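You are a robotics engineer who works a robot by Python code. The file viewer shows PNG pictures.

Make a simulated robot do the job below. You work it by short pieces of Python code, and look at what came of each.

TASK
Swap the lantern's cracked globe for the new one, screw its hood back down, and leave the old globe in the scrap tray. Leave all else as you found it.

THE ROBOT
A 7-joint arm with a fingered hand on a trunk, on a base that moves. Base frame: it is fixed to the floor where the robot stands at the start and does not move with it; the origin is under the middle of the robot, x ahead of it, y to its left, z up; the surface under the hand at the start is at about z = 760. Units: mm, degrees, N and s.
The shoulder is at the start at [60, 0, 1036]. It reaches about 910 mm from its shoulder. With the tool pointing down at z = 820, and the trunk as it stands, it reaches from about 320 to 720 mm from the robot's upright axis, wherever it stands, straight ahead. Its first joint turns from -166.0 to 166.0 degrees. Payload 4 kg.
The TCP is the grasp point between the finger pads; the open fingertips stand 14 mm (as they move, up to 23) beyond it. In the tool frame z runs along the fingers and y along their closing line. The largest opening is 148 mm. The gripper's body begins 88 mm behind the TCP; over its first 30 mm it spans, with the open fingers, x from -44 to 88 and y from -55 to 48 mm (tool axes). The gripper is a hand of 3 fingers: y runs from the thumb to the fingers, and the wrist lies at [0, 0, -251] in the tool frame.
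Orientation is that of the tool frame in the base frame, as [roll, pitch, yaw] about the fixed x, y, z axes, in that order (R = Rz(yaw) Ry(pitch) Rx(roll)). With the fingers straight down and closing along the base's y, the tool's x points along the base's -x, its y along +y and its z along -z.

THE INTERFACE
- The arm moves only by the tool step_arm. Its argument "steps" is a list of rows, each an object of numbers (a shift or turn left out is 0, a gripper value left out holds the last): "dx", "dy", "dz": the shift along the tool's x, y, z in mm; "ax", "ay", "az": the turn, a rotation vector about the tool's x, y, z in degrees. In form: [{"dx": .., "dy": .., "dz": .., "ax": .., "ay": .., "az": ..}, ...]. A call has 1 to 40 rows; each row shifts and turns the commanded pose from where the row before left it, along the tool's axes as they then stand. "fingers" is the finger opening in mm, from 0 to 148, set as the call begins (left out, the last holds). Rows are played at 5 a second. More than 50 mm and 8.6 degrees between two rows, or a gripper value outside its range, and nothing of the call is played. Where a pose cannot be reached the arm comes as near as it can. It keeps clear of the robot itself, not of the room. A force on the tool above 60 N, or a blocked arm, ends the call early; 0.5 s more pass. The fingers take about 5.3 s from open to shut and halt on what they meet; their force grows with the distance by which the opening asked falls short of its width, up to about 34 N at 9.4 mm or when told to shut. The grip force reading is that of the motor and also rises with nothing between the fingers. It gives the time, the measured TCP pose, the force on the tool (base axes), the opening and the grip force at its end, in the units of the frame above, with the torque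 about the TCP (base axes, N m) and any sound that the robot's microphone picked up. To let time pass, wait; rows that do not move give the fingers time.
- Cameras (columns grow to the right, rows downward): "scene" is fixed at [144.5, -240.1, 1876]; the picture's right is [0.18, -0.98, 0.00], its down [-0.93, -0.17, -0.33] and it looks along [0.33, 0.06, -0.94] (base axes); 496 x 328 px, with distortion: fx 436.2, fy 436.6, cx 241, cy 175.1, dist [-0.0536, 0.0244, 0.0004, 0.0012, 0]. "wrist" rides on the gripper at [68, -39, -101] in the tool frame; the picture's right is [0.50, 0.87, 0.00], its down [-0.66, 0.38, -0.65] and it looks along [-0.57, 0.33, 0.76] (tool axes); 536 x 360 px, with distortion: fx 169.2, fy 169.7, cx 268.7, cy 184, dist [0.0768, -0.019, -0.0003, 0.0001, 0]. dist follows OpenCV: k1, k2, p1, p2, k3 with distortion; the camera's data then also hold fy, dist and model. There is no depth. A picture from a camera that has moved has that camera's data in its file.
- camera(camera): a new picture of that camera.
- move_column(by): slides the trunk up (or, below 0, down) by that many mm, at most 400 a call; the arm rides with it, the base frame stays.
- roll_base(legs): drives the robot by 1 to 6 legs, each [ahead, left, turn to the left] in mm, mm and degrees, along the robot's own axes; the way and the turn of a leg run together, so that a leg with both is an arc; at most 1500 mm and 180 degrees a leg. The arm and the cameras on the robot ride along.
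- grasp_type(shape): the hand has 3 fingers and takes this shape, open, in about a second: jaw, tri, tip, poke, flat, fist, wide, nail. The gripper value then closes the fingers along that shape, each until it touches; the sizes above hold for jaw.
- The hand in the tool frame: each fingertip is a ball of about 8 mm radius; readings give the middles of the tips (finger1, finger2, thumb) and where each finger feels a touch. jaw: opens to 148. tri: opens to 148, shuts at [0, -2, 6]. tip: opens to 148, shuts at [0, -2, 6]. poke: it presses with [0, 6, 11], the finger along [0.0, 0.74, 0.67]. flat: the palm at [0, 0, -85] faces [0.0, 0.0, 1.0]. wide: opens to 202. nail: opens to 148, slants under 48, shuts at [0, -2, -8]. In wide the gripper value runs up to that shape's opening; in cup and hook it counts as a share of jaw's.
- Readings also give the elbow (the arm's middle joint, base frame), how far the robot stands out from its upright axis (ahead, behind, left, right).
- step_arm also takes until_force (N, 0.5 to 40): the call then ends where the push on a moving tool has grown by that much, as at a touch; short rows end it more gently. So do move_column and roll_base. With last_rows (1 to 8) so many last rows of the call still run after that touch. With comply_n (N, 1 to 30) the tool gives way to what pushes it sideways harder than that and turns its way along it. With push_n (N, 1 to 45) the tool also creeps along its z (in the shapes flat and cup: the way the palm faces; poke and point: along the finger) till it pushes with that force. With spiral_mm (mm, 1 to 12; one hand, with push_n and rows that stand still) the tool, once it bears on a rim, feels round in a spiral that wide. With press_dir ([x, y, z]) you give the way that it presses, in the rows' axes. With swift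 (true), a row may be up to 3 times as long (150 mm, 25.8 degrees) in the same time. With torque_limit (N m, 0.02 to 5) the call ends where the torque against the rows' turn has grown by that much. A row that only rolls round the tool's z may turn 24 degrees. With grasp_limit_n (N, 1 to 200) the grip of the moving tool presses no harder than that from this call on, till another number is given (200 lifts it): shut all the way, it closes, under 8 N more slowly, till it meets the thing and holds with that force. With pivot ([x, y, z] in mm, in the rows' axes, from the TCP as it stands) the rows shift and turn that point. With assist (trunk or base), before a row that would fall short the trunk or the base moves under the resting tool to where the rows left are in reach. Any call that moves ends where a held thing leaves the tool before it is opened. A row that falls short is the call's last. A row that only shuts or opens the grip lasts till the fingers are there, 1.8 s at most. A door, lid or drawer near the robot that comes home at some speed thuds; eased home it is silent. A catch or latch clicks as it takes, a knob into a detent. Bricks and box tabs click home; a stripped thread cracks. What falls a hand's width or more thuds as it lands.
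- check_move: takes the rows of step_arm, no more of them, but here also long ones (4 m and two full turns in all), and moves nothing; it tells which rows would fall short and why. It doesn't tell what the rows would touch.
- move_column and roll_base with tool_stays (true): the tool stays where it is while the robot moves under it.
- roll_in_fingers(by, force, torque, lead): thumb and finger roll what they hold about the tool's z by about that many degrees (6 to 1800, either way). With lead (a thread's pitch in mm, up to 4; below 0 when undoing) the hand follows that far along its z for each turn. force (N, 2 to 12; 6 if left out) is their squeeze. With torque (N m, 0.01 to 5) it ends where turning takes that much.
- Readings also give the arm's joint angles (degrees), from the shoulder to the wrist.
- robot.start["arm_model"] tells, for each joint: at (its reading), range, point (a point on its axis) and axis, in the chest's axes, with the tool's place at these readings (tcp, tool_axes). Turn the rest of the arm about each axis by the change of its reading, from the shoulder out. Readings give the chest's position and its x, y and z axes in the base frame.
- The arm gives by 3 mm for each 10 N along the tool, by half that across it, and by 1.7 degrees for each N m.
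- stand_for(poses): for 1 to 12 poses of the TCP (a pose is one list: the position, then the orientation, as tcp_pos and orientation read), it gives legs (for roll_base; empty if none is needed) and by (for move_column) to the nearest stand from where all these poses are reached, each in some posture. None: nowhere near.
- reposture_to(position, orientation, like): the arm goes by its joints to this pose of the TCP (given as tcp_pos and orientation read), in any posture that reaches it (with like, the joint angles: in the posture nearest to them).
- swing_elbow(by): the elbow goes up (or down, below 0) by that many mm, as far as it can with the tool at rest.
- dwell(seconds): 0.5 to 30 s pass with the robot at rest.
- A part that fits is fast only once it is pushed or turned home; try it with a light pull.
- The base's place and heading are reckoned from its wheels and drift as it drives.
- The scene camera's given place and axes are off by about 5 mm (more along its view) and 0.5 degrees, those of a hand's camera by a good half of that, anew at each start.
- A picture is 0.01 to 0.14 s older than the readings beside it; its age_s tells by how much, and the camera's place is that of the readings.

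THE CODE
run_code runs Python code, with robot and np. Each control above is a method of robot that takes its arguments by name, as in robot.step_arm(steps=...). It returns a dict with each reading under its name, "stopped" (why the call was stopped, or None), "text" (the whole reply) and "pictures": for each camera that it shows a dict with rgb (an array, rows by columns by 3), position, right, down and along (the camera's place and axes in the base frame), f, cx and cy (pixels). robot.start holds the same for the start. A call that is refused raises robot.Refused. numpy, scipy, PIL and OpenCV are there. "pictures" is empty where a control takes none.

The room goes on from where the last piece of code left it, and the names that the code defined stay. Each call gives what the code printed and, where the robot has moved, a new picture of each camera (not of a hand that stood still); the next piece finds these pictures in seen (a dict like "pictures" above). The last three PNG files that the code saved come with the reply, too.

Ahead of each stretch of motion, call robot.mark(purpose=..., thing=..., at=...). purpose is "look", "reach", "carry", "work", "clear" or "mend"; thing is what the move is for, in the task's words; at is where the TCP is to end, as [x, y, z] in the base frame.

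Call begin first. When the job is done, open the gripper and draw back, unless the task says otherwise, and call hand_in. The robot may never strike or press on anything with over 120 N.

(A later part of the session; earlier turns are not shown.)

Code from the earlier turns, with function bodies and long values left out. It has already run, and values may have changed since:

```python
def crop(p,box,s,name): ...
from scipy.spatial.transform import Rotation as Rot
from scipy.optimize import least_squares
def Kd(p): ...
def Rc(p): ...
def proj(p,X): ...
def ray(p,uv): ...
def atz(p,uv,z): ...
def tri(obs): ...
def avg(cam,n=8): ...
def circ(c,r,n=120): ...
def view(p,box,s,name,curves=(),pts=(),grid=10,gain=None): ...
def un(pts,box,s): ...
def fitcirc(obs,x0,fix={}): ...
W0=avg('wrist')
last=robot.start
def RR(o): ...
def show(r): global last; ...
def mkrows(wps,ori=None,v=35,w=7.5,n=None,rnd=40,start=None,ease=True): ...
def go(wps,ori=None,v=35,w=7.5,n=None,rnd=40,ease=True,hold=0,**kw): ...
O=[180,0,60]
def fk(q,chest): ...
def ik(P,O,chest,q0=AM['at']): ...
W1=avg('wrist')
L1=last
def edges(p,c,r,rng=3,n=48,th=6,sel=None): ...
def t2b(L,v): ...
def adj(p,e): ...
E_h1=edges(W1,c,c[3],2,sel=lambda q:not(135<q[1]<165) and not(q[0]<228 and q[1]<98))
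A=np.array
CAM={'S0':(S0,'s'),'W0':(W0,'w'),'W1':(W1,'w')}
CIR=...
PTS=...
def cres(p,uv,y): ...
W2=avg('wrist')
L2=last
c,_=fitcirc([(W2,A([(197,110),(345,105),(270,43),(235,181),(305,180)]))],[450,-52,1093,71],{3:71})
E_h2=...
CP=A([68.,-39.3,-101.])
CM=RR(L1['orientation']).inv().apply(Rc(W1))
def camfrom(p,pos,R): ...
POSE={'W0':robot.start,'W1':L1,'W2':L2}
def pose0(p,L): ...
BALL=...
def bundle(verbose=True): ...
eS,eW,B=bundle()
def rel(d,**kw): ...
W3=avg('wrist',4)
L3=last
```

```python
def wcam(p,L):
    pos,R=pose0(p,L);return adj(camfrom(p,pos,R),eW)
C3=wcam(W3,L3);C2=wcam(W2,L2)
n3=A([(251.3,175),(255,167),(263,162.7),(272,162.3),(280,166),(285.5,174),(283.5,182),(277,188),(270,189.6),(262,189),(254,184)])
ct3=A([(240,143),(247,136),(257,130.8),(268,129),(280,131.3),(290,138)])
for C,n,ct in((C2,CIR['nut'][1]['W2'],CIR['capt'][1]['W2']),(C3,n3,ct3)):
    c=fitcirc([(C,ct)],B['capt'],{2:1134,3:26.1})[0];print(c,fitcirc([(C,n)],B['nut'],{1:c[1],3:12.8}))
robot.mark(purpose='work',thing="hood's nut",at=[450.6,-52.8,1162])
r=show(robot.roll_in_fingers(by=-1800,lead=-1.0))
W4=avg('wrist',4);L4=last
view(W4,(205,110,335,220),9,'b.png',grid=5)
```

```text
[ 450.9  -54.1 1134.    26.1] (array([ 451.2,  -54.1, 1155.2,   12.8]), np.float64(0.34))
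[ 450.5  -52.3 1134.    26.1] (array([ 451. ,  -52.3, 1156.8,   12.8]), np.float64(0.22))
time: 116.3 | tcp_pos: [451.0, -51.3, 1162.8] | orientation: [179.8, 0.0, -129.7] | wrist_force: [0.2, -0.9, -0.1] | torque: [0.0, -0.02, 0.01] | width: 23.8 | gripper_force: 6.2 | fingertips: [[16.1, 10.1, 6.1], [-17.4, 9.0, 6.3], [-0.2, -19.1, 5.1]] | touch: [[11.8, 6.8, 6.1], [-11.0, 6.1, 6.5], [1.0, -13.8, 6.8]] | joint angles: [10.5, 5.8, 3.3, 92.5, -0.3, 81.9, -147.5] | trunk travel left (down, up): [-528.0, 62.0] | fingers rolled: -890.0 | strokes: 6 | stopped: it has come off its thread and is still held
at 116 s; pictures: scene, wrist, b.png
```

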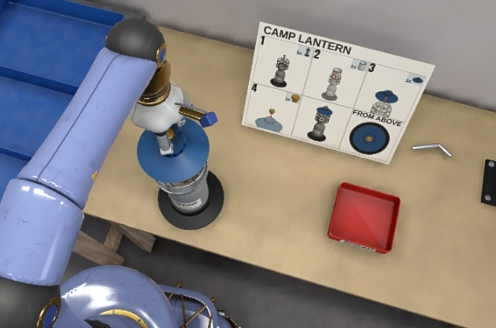

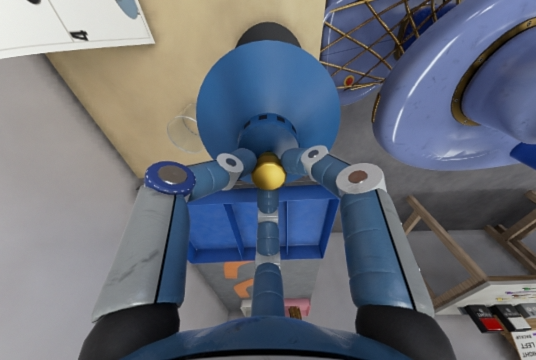

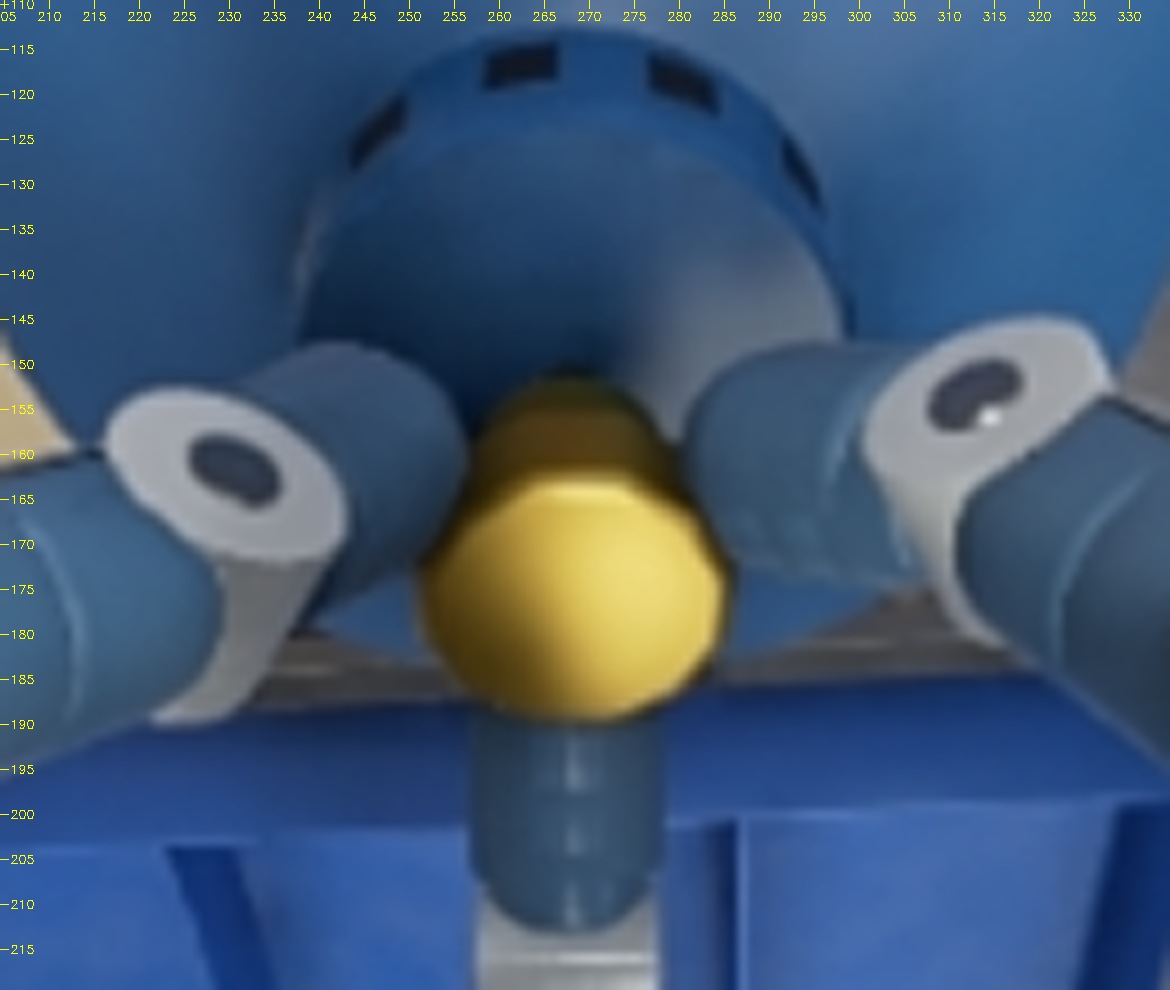

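```python
C4=wcam(W4,L4)
E_h4=edges(C4,B['rim'],B['rim'][3],3,n=64,sel=lambda q:q[1]<145)
print(fitcirc([(C4,E_h4)],B['rim'],{3:70.8}))
view(W4,(0,0,230,200),5,'a.png')
robot.mark(purpose='carry',thing="hood's nut",at=[400,-280,782])
ON=[180,0,180]
p=A(last['tcp_pos'])
wp=[[p[0],p[1],1215],[400,-280,1190],[400,-280,805]]
rows=mkrows([[p[0],p[1],1180]],n=3)+mkrows(wp,ON,v=38,rnd=[35,80],start=([p[0],p[1],1180],last['orientation']))
print(len(rows),robot.check_move(steps=rows)['text'])
show(robot.step_arm(steps=rows))
W5=avg('wrist',4);L5=last;S5=avg('scene')
view(W5,(205,110,335,220),9,'b.png',grid=5)
view(S5,(135,105,215,190),12,'c.png',grid=5)
```

```text
(array([ 451.3,  -53.2, 1094. ,   70.8]), np.float64(0.56))
23 every row is in reach
fingertips at the last pose, as now bent (base frame): [[385.0, -271.0, 800.0], [418.0, -272.0, 800.0], [401.0, -300.0, 801.0]]
time: 121.3 | tcp_pos: [400.6, -280.4, 806.2] | orientation: [179.7, -0.2, -179.8] | wrist_force: [-0.7, -0.3, -0.5] | torque: [0.0, -0.02, 0.01] | width: 24.1 | gripper_force: 34.2 | fingertips: [[16.0, 8.7, 5.5], [-14.7, 9.6, 4.8], [-0.3, -16.7, 4.1]] | touch: [[12.3, 6.9, 4.7], [-10.7, 6.7, 5.8], [-0.6, -13.1, 5.2]] | joint angles: [31.1, 42.3, -10.5, 108.7, 14.1, 30.6, -141.3] | joints allow a turn about the tool's z of: [350.0, -90.0] | trunk travel left (down, up): [-528.0, 62.0]
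at 121 s; pictures: scene, wrist, a.png, b.png, c.png
```

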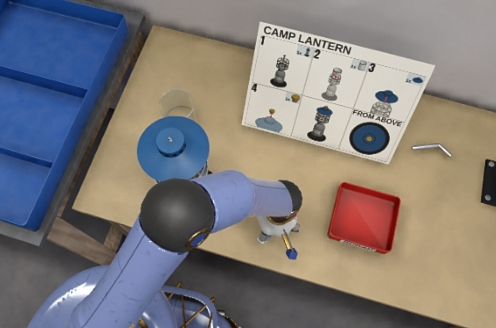

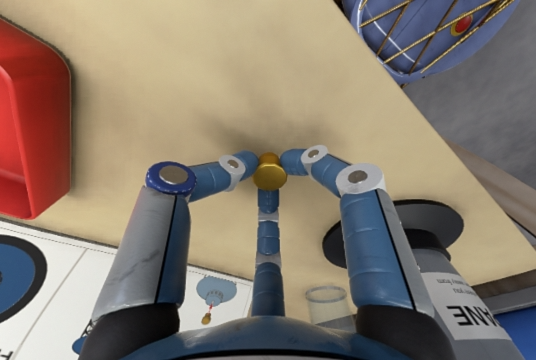

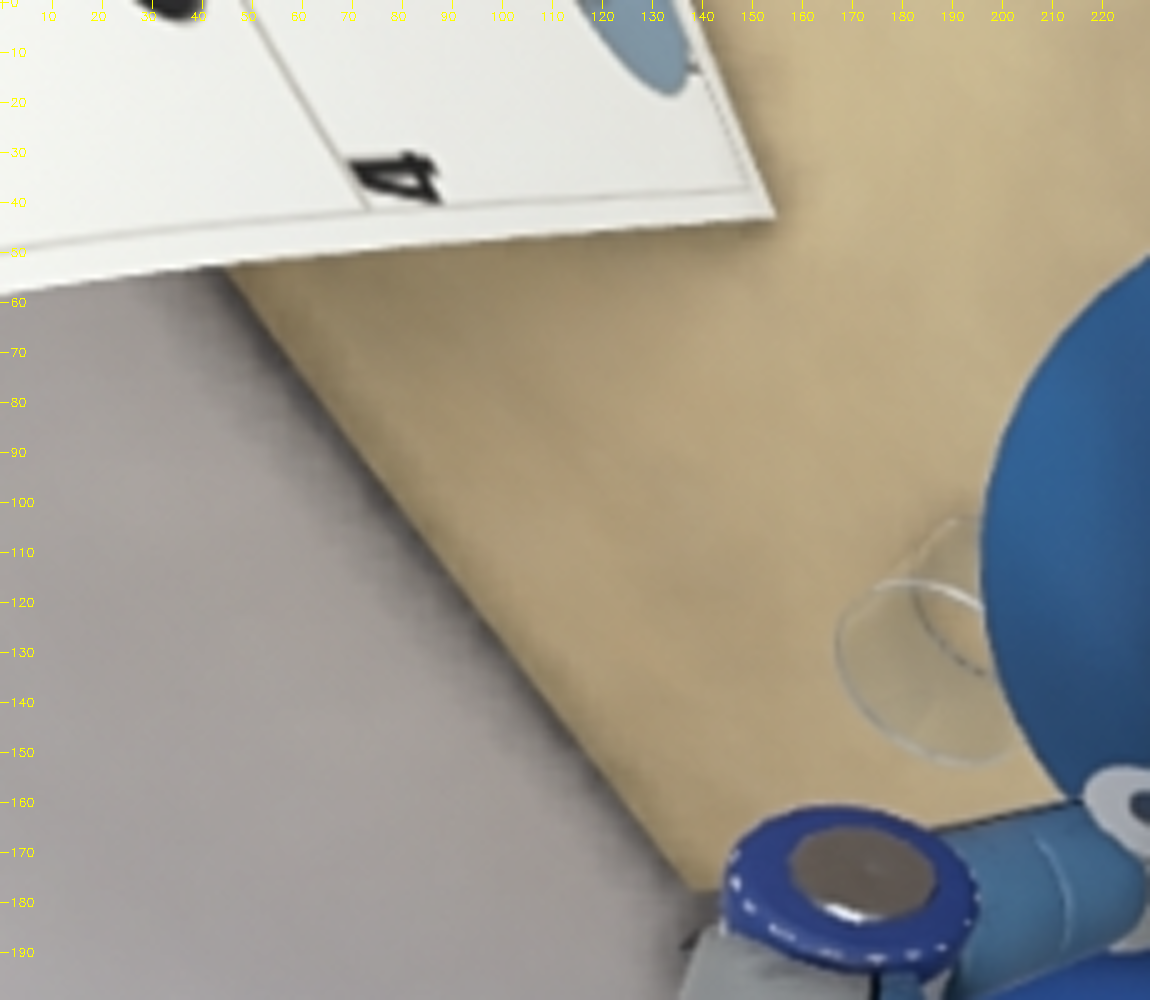

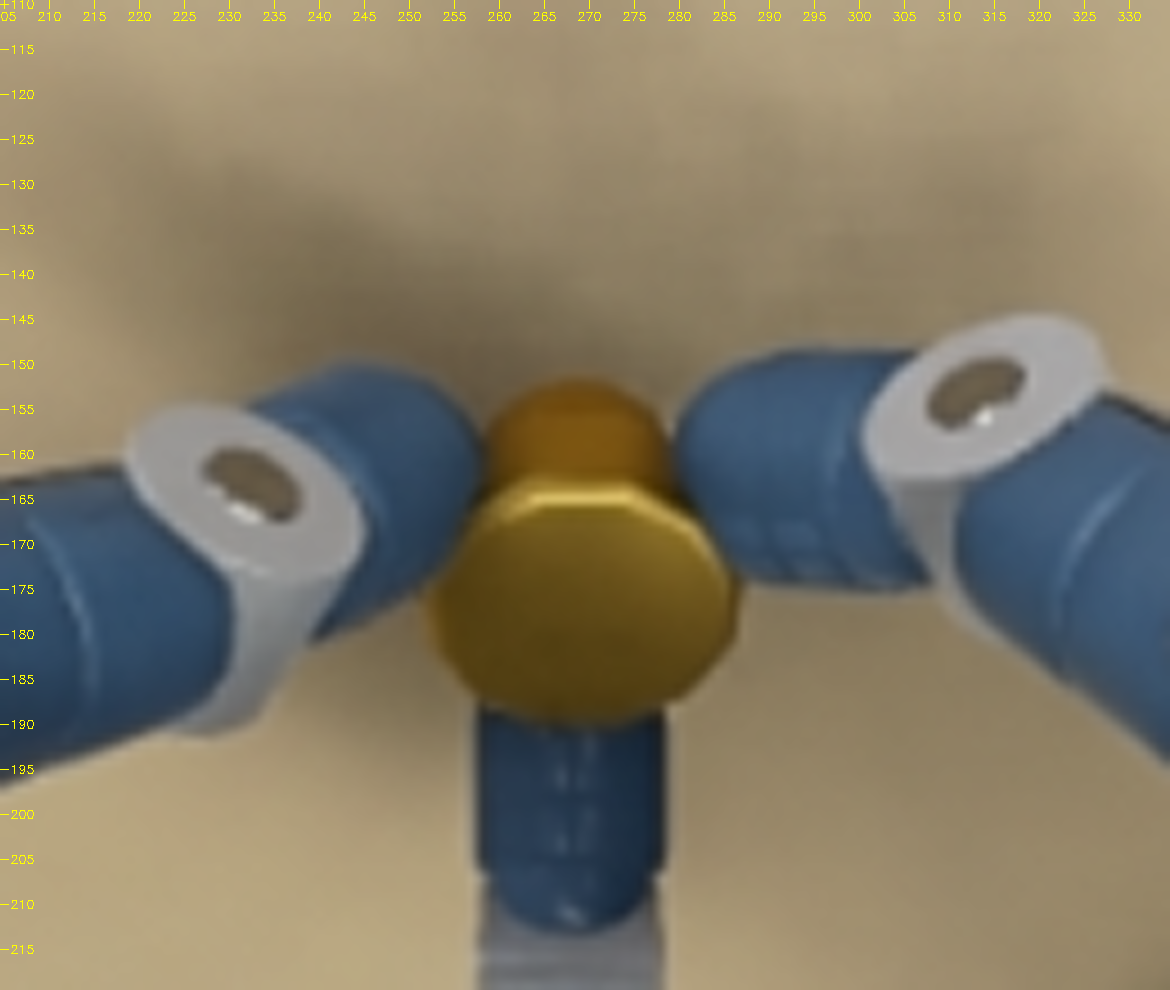

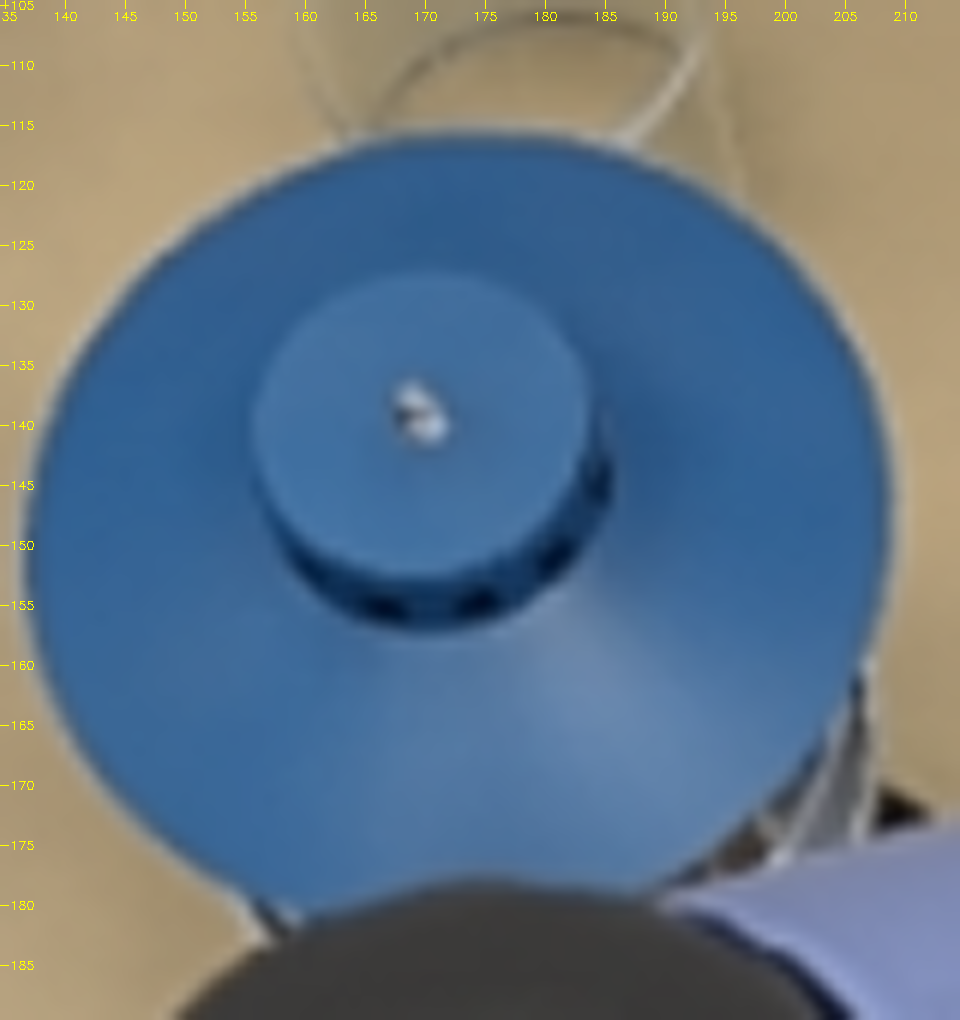

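```python
print(last['elbow'])
view(W5,(290,180,480,335),7,'a.png',grid=10)
view(W5,(0,0,130,280),5,'b.png',grid=10)
```

```text
[272.8, -133.5, 1318.7]
at 121 s; pictures: a.png, b.png
```

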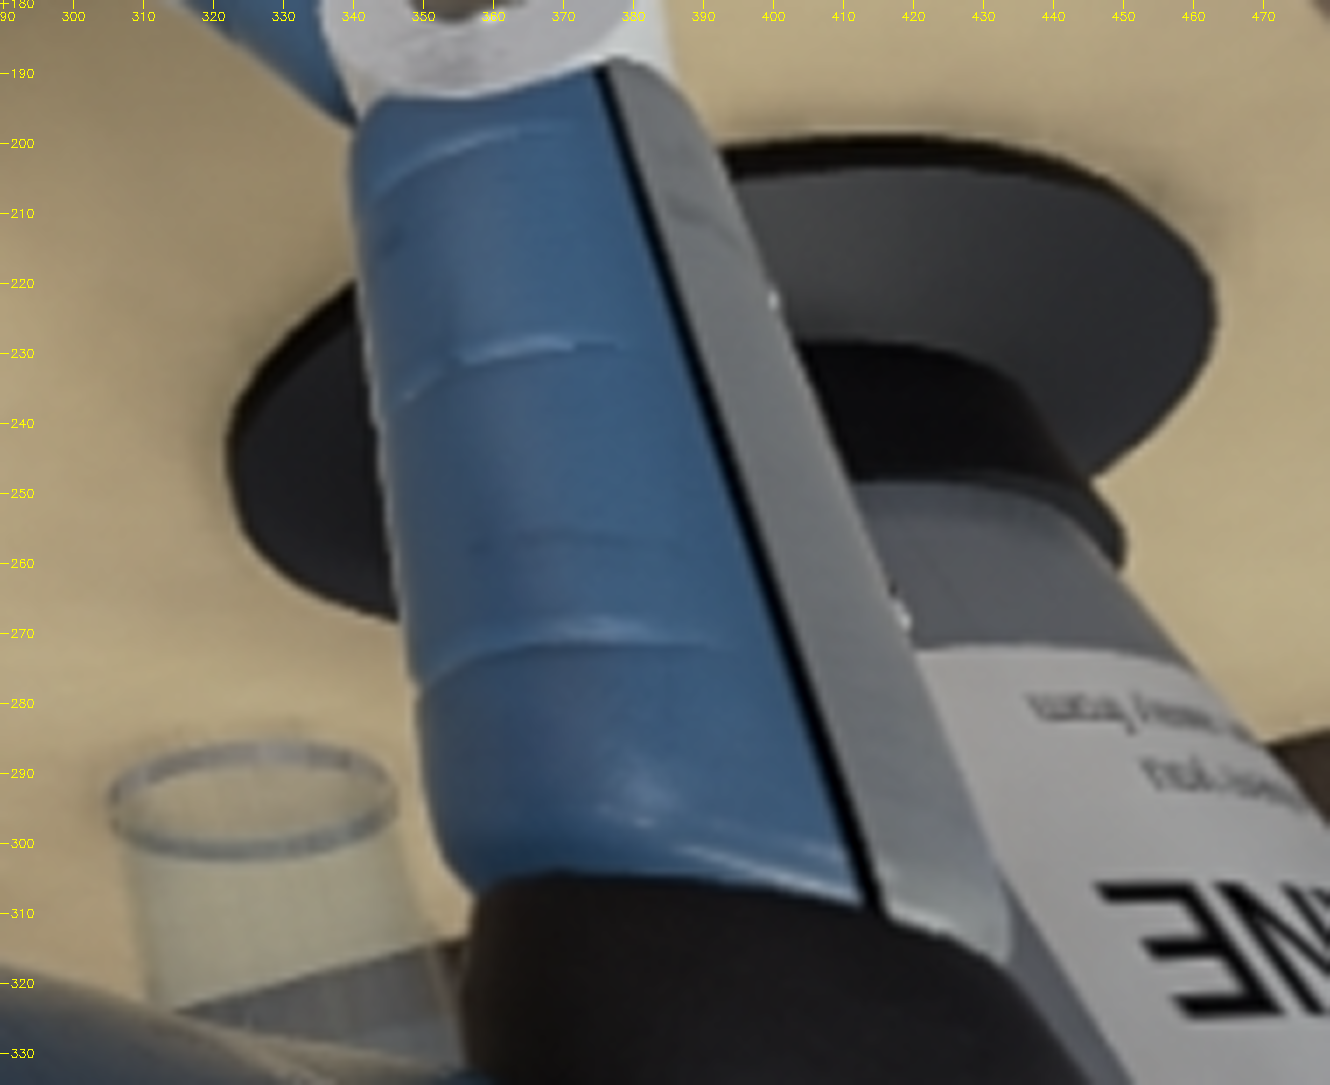

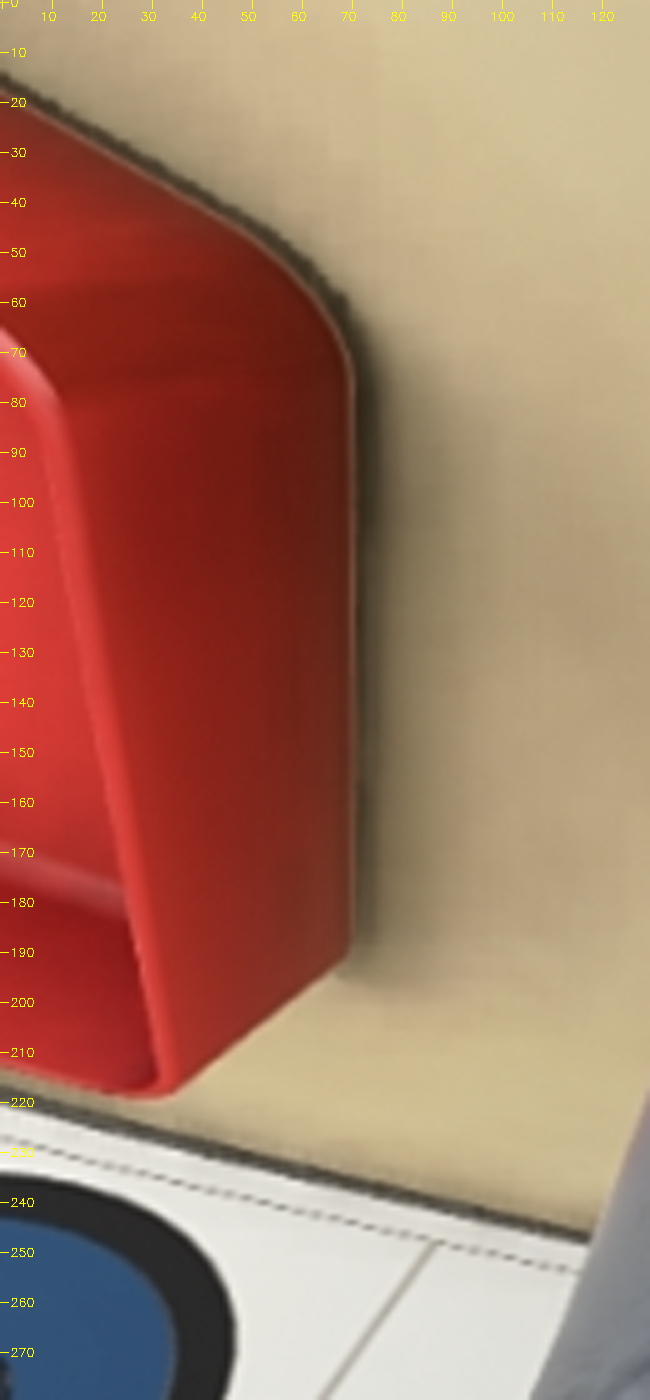

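```python
CAM['W4']=(W4,'w');POSE['W4']=L4;CAM['W5']=(W5,'w');POSE['W5']=L5
CIR['rim'][1]['W4']=E_h4[np.abs(cres(C4,E_h4,fitcirc([(C4,E_h4)],B['rim'],{3:70.8})[0]))<.7]
PTS['cardBL']['W4']=(154.8,43);PTS['tc1']['W4']=(137.7,177.5)
CIR['gt'][1]['W4']=A([(167,128),(171,119),(181,115.7),(192,119),(172,141),(182,149.5),(193,152.3)])
CIR['gb'][1]['W5']=A([(306,294),(313,288.3),(327,286.3),(340,288),(345.5,293.5),(338,299),(324,301.3),(312,300)])
CIR['base'][1]['W5']=A([(395,205),(420,203.2),(445,207),(463,224),(455,240),(447,247),(345,268),(331,262),(323,248),(328,234),(339,223)])
eS,eW,B=bundle()
C5=B['C']['W5']
print('table',fitcirc([(C5,A([(395,200),(417,198.6),(437,201),(339,220),(328,230)]))],B['base'],{0:B['base'][0],1:B['base'][1],3:B['base'][3]}))
n5=A([(252,176),(255,168),(263,163.7),(273,163.5),(282,167.5),(286.5,175),(285,182),(279,188),(270,190.5),(261,188.7),(254,184)])
c=fitcirc([(C5,n5)],[400,-280,806,12.8],{3:12.8});print('nut top',c,B['T']['W5'][0])
print('nut bottom',fitcirc([(C5,A([(258.5,158),(262,153.7),(269,151.5),(275,153.5),(278.8,158)]))],[400,-280,786,9],{0:c[0][0],1:c[0][1]}))
```

```text
W0 [ 397.    53.6 1222.2] [396.9, 53.7, 1221.4]
W1 [ 444.1  -51.6 1200.7] [444.5, -51.2, 1200.2]
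W2 [ 448.8  -52.5 1154.1] [449.4, -53.8, 1154.6]
W4 [ 451.2  -51.5 1163.1] [451.0, -51.3, 1162.8]
W5 [ 400.2 -280.6  806.1] [400.6, -280.4, 806.2]
rim [ 450.9  -53.  1093.4   71. ] {'S0': 0.25, 'W0': 0.4, 'W1': 0.1, 'W2': 0.17, 'W4': 0.19}
capb [ 451.1  -52.6 1117.4   28.2] {'S0': 0.09, 'W0': 0.37, 'W1': 0.36, 'W2': 0.26}
capt [ 450.9  -52.8 1133.7   26.1] {'S0': 0.08, 'W0': 0.17, 'W1': 0.31, 'W2': 0.39}
nut [ 451.   -52.9 1154.4   12.9] {'S0': 0.28, 'W0': 0.25, 'W1': 0.21, 'W2': 0.41}
base [451.1 -52.7 766.2  88.1] {'S0': 0.24, 'W0': 0.34, 'W1': 0.35, 'W5': 0.88}
gt [665.4  25.8 859.4  46.3] {'S0': 0.28, 'W0': 0.28, 'W1': 0.25, 'W2': 0.21, 'W4': 0.23}
gb [665.7  25.3 763.3  46.7] {'S0': 0.28, 'W0': 0.14, 'W1': 0.17, 'W2': 0.3, 'W5': 0.58}
cardTL [ 834.4 -160.8 1025.7] 0.1
cardBL [ 684.3 -145.4  766. ] 0.1
cardBR [ 641.9 -565.2  763.2] 0.4
dot [ 681.3 -492.9  818.9] 0.2
tc1 [984.3 193.3 750.3] 0.5
tc2 [361.6 251.6 765.1] 0.5
icon [ 734.1 -279.9  873.3] 0.0
trayc [ 539.9 -435.2  798. ] 0.4
ball [-0.   0.2  0.2] ball [-0.1  0.6 -0.1] ball [-0.4 -0.2  0. ] ball [-0.4  0.2 -0.1] ball [-0.2  0.3 -0.1] ball [ 0.2 -1.2] [ 2.74 -3.48  0.54 -0.04 -0.14  0.12  0.72 -1.13  2.86  0.17  0.06  0.08]
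table (array([451.1, -52.7, 759.2,  88.1]), np.float64(0.13))
nut top (array([ 400.1, -279.7,  807. ,   12.8]), np.float64(0.21)) [ 400.22965853 -280.5817905   806.05084798]
nut bottom (array([ 400.1, -279.7,  785. ,    8.8]), np.float64(0.25))
at 121 s; pictures: none, as the robot has not moved
```

```python
rows=[{'dz':d} for d in [4,5,5,4,3,2]+[1]*8]
show(robot.step_arm(steps=rows,until_force=2,grasp_limit_n=10))
W6=avg('wrist',3);L6=last
view(W6,(205,110,335,220),7,'b.png',grid=5)
```

```text
time: 123.7 | tcp_pos: [400.2, -280.7, 779.9] | orientation: [179.7, -0.2, -179.8] | wrist_force: [0.4, -0.4, 1.2] | torque: [-0.05, 0.02, -0.02] | width: 24.4 | gripper_force: 7.6 | fingertips: [[17.3, 8.8, 4.6], [-15.6, 9.6, 4.8], [0.4, -19.2, 4.6]] | touch: [[11.3, 7.5, 6.5], [-11.6, 6.5, 6.1], [1.2, -13.3, 6.1]] | joint angles: [32.2, 45.7, -9.2, 108.0, 14.4, 27.7, -141.7] | joints allow a turn about the tool's z of: [350.0, -90.0] | trunk travel left (down, up): [-528.0, 62.0] | stopped in row 10: the force on the tool changed by as much as was asked; the commanded pose now lies on the row's line, as far along as the tool got
at 124 s; pictures: scene, wrist, b.png
```

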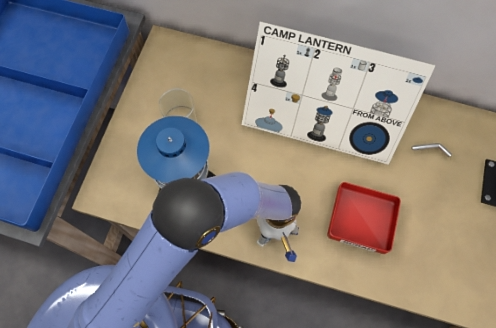

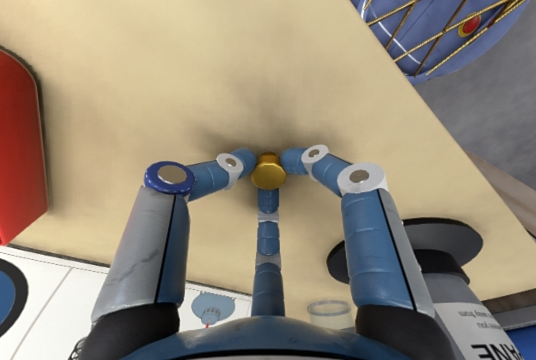

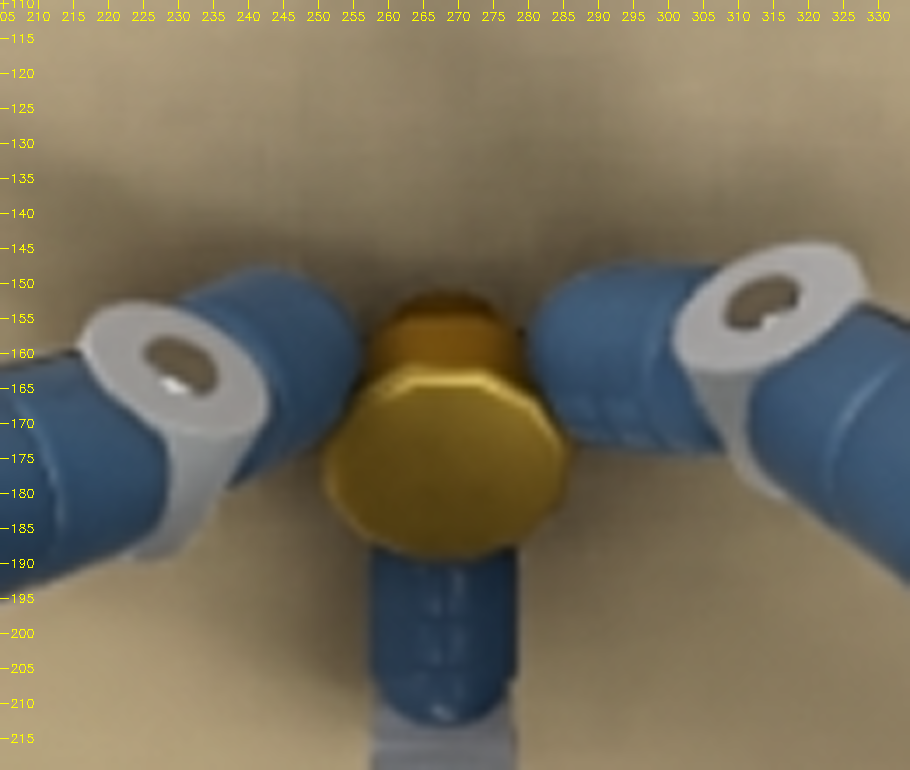

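```python
NUT=A(last['tcp_pos']);NUTO=last['orientation']
robot.mark(purpose='clear',thing="hood's nut",at=[400,-280.7,800])
show(robot.step_arm(steps=[{'dz':0}],fingers=36))
W7=avg('wrist',3);L7=last
view(W7,(205,110,335,220),7,'a.png',grid=5)
robot.mark(purpose='reach',thing="hood",at=[451,-52.8,1131])
go([[400,-280.7,1205],[451,-52.8,1205],[451,-52.8,1165]],O,v=40,rnd=[80,35],fingers=70)
W8=avg('wrist',6);L8=last;S8=avg('scene')
view(wcam(W8,L8),(215,95,325,195),10,'b.png',grid=5,curves=[circ(B['capt'],26.1,40),circ(B['capb'],28.2,40)])
```

```text
time: 125.0 | tcp_pos: [400.2, -280.6, 779.7] | orientation: [179.7, -0.2, -179.8] | wrist_force: [-0.3, 0.0, 0.9] | mean force: [-0.15, 0.1, 0.54] | torque: [0.0, -0.03, 0.0] | width: 36.4 | gripper_force: 0.1 | fingertips: [[21.8, 13.0, 6.4], [-21.6, 13.1, 5.3], [0.0, -25.0, 5.7]] | joint angles: [32.3, 45.7, -9.2, 108.0, 14.4, 27.7, -141.7] | joints allow a turn about the tool's z of: [350.0, -90.0] | trunk travel left (down, up): [-528.0, 62.0]
time: 129.3 | tcp_pos: [450.9, -49.7, 1164.6] | orientation: [179.8, 0.3, 60.0] | wrist_force: [0.6, -0.4, 0.6] | torque: [0.01, 0.01, -0.02] | width: 70.6 | gripper_force: 0.0 | fingertips: [[37.3, 21.3, 6.9], [-36.3, 22.0, 5.2], [0.1, -43.4, 6.7]] | joint angles: [-14.2, 5.9, -23.2, 92.6, 2.0, 81.9, 20.8] | joints allow a turn about the tool's z of: [150.0, -190.0] | trunk travel left (down, up): [-528.0, 62.0]
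at 129 s; pictures: scene, wrist, a.png, b.png
```

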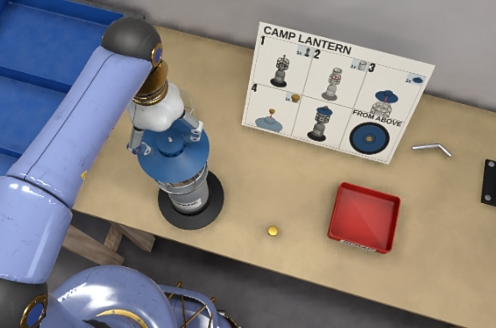

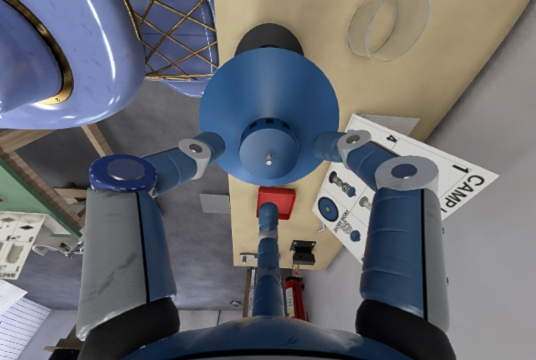

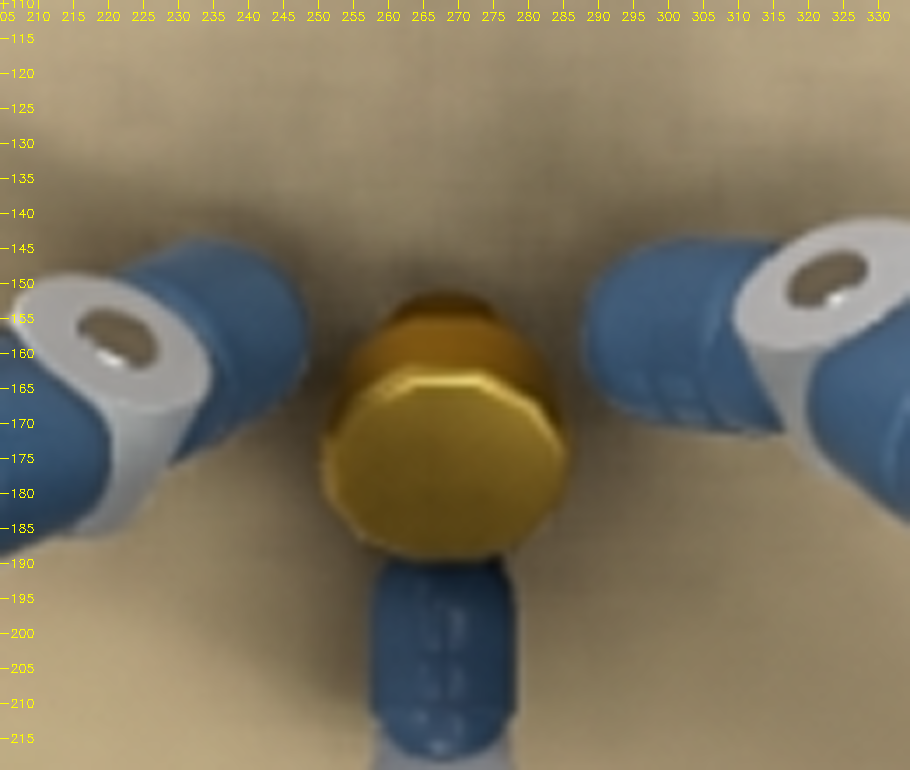

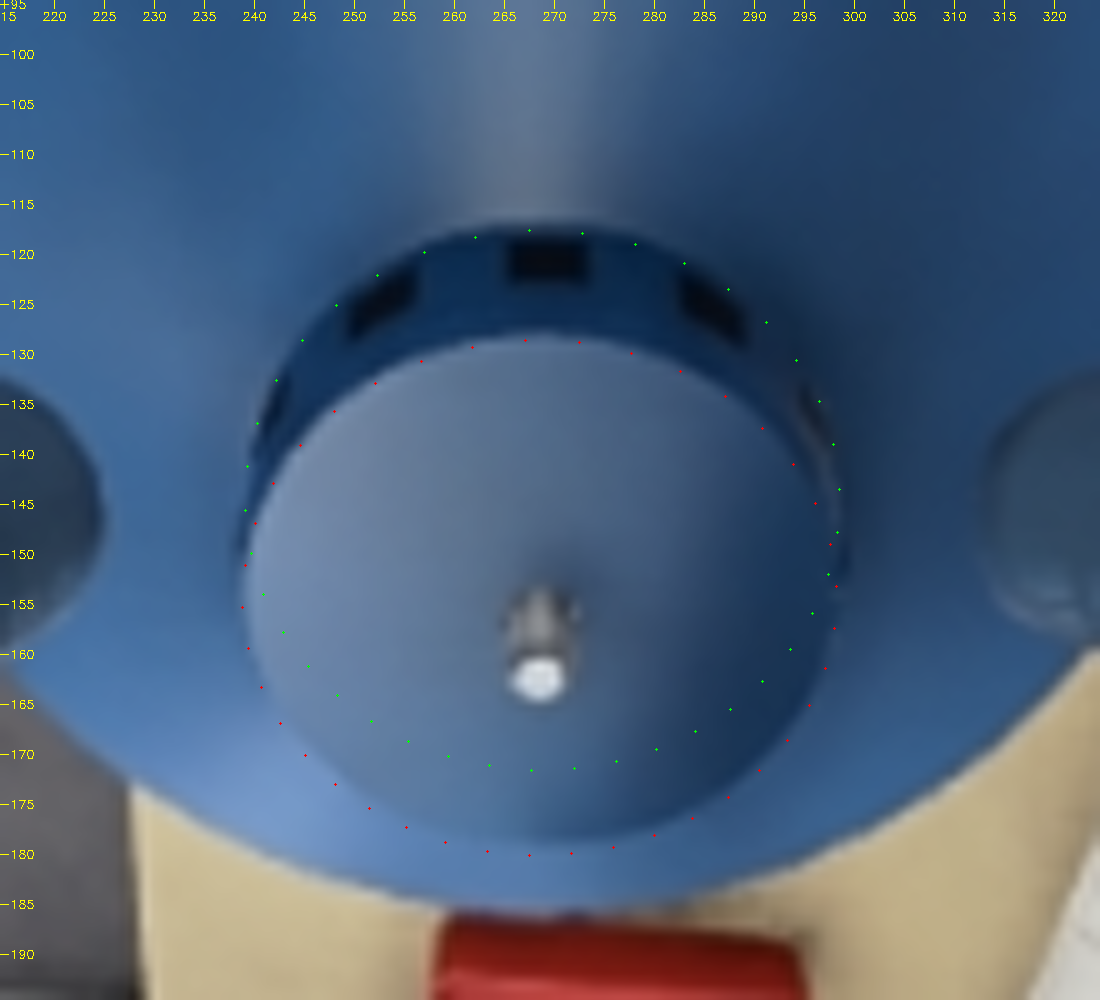

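```python
C8=wcam(W8,L8)
E=edges(C8,B['capt'],26.1,2.,th=4);c=fitcirc([(C8,E)],B['capt'],{2:1133.7});print(c,pose0(W8,L8)[0])
E8=edges(C8,B['rim'],71,2.5,n=64,sel=lambda q:not(128<q[1]<163) and not(250<q[0]<300 and q[1]>170) and not(q[0]<225 and q[1]<105));print(fitcirc([(C8,E8)],B['rim'],{3:71}))
def aty(C,uv,y):
    r=ray(C,uv)[0];return C['position']+r*(y-C['position'][1])/r[1]
print('stud top',aty(C8,(268.5,162.4),c[0][1]),'hole',aty(C8,(268.6,156.3),c[0][1]))
d=c[0][:2]-pose0(W8,L8)[0][:2];print(d)
p=A(last['tcp_pos'])
go([[p[0]+d[0],p[1]+d[1],1131.5]],O,v=14)
W9=avg('wrist',4);L9=last;C9=wcam(W9,L9)
E=edges(C9,B['capt'],26.1,2.5,th=4);c=fitcirc([(C9,E)],B['capt'],{2:1133.7});print(c,pose0(W9,L9)[0])
view(C9,(195,105,345,225),8,'b.png',grid=5,curves=[circ(B['capt'],26.1,40),circ(B['capb'],28.2,40)])
```

```text
(array([ 451. ,  -52. , 1133.7,   25.8]), np.float64(0.33)) [ 450.48816197  -49.5362179  1164.74761303]
(array([ 450.9,  -52.5, 1092.8,   71. ]), np.float64(0.51))
stud top [ 450.89091568  -52.         1142.79446771] hole [ 450.9658696  -52.        1133.2606285]
[ 0.51183803 -2.4637821 ]
time: 130.4 | tcp_pos: [452.0, -52.6, 1133.0] | orientation: [-179.9, -0.2, 60.1] | wrist_force: [-0.2, -0.7, 0.5] | torque: [0.0, -0.01, 0.02] | width: 70.6 | gripper_force: 0.1 | fingertips: [[37.3, 21.3, 6.9], [-36.3, 22.0, 5.2], [0.1, -43.4, 6.7]] | joint angles: [-13.5, 6.7, -23.3, 97.3, 2.9, 76.6, 19.5] | joints allow a turn about the tool's z of: [150.0, -190.0] | trunk travel left (down, up): [-528.0, 62.0]
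(array([ 451.4,  -52.4, 1133.7,   26.1]), np.float64(0.78)) [ 452.0975397   -52.17272453 1132.89740694]
at 130 s; pictures: scene, wrist, b.png
```

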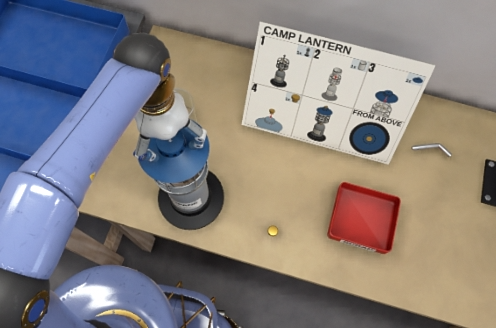

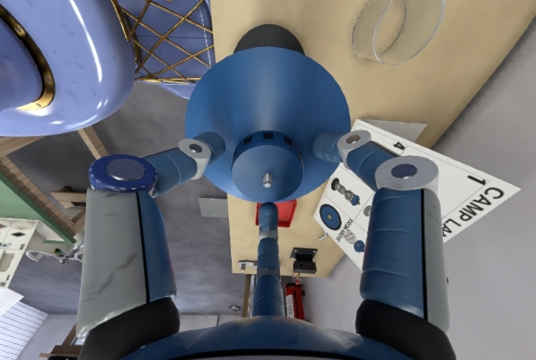

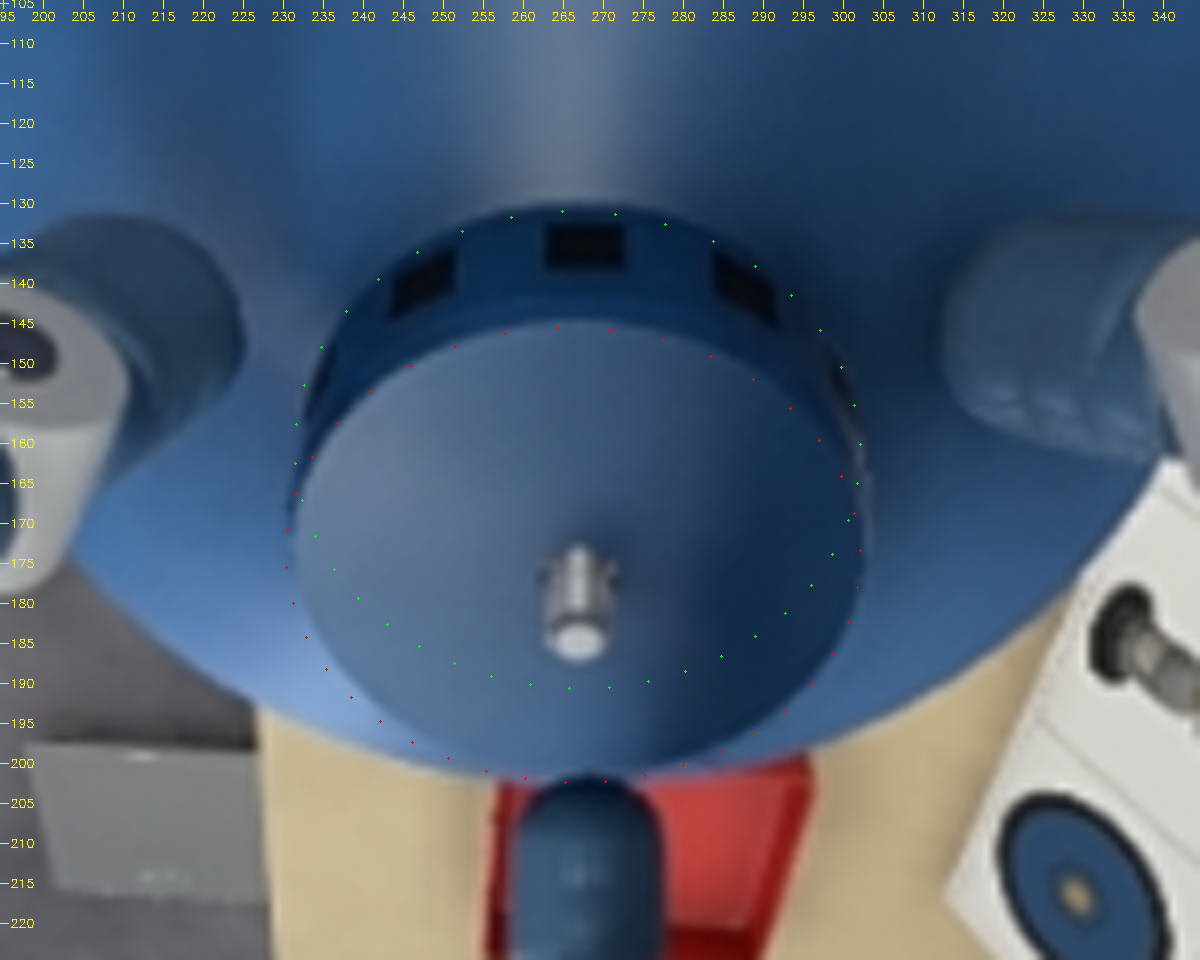

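```python
rel([-.6,0,-1.5],n=1,hold=2,fingers=0,grasp_limit_n=15)
W10=avg('wrist',6);L10=last;C10=wcam(W10,L10);S10=avg('scene',6)
view(C10,(195,105,345,225),8,'b.png',grid=5,curves=[circ(B['capt'],26.1,40),circ(B['capb'],28.2,40)])
```

```text
time: 131.5 | tcp_pos: [450.5, -53.2, 1131.8] | orientation: [-180.0, -0.2, 60.1] | wrist_force: [0.3, 0.5, 0.2] | mean force: [-0.28, 0.05, 0.2] | torque: [0.02, 0.0, 0.01] | width: 51.0 | gripper_force: 8.0 | fingertips: [[29.9, 16.8, 6.0], [-29.6, 17.3, 6.0], [-0.4, -32.8, 6.3]] | touch: [[24.2, 13.7, 7.4], [-24.0, 13.8, 5.6], [-0.4, -26.2, 7.2]] | joint angles: [-13.5, 6.5, -23.3, 97.7, 2.8, 76.4, 19.6] | joints allow a turn about the tool's z of: [150.0, -190.0] | trunk travel left (down, up): [-528.0, 62.0]
at 131 s; pictures: scene, wrist, b.png
```

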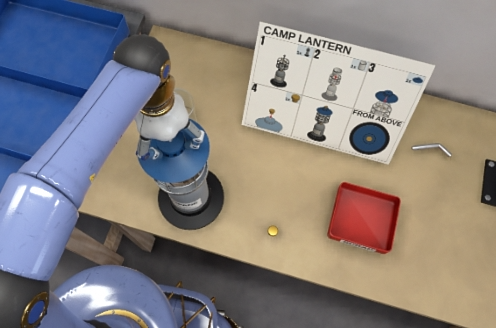

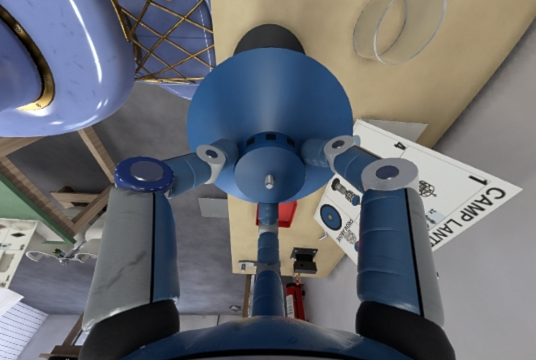

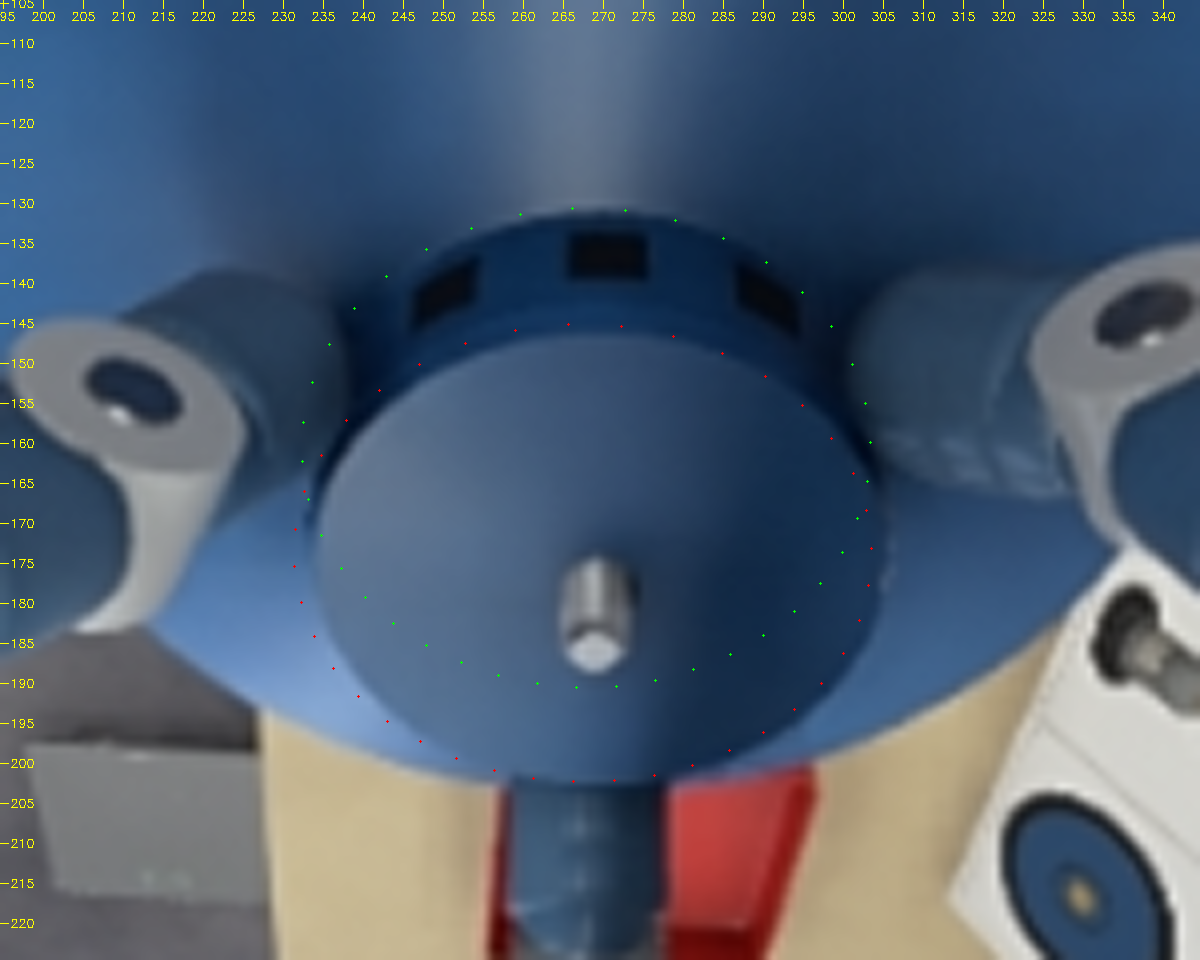

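```python
robot.mark(purpose='carry',thing="hood",at=[540,-295,799])
p=A(last['tcp_pos']);o=last['orientation']
rows=[{'dz':-d} for d in (2,4,8,14)]+mkrows([[p[0],p[1],1245],[540,-295,1215],[540,-295,822]],O,v=36,rnd=[40,80],start=(p+[0,0,28],o))[0:]
# fold the ramp of the long part into one row, so that the lift flows on
rows=rows[:4]+[{k:rows[4][k]+rows[5][k] for k in rows[4]}]+rows[6:]
print(robot.check_move(steps=rows)['text'])
show(robot.step_arm(steps=rows));print(last['elbow'])
W11=avg('wrist',6);L11=last;C11=wcam(W11,L11);S11=avg('scene',10)
view(C11,(195,105,345,225),7,'b.png',grid=5)
view(S11,(135,115,225,205),12,'c.png',grid=5)
```

```text
every row is in reach
fingertips at the last pose, as now bent (base frame): [[569.0, -279.0, 816.0], [539.0, -331.0, 816.0], [511.0, -280.0, 816.0]]
time: 137.2 | tcp_pos: [541.2, -297.3, 822.9] | orientation: [179.9, -0.2, 59.8] | wrist_force: [0.6, -0.6, -0.6] | torque: [0.0, 0.04, 0.01] | width: 49.6 | gripper_force: 15.2 | fingertips: [[28.1, 16.9, 4.7], [-28.1, 17.1, 4.8], [-0.1, -31.0, 5.0]] | touch: [[23.8, 15.0, 5.9], [-24.7, 13.3, 6.4], [-0.2, -25.0, 5.5]] | joint angles: [17.8, 57.0, -23.7, 76.4, 25.6, 51.6, -17.3] | joints allow a turn about the tool's z of: [210.0, -200.0] | trunk travel left (down, up): [-528.0, 62.0]
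[343.1, -107.9, 1247.8]
at 137 s; pictures: scene, wrist, b.png, c.png
```

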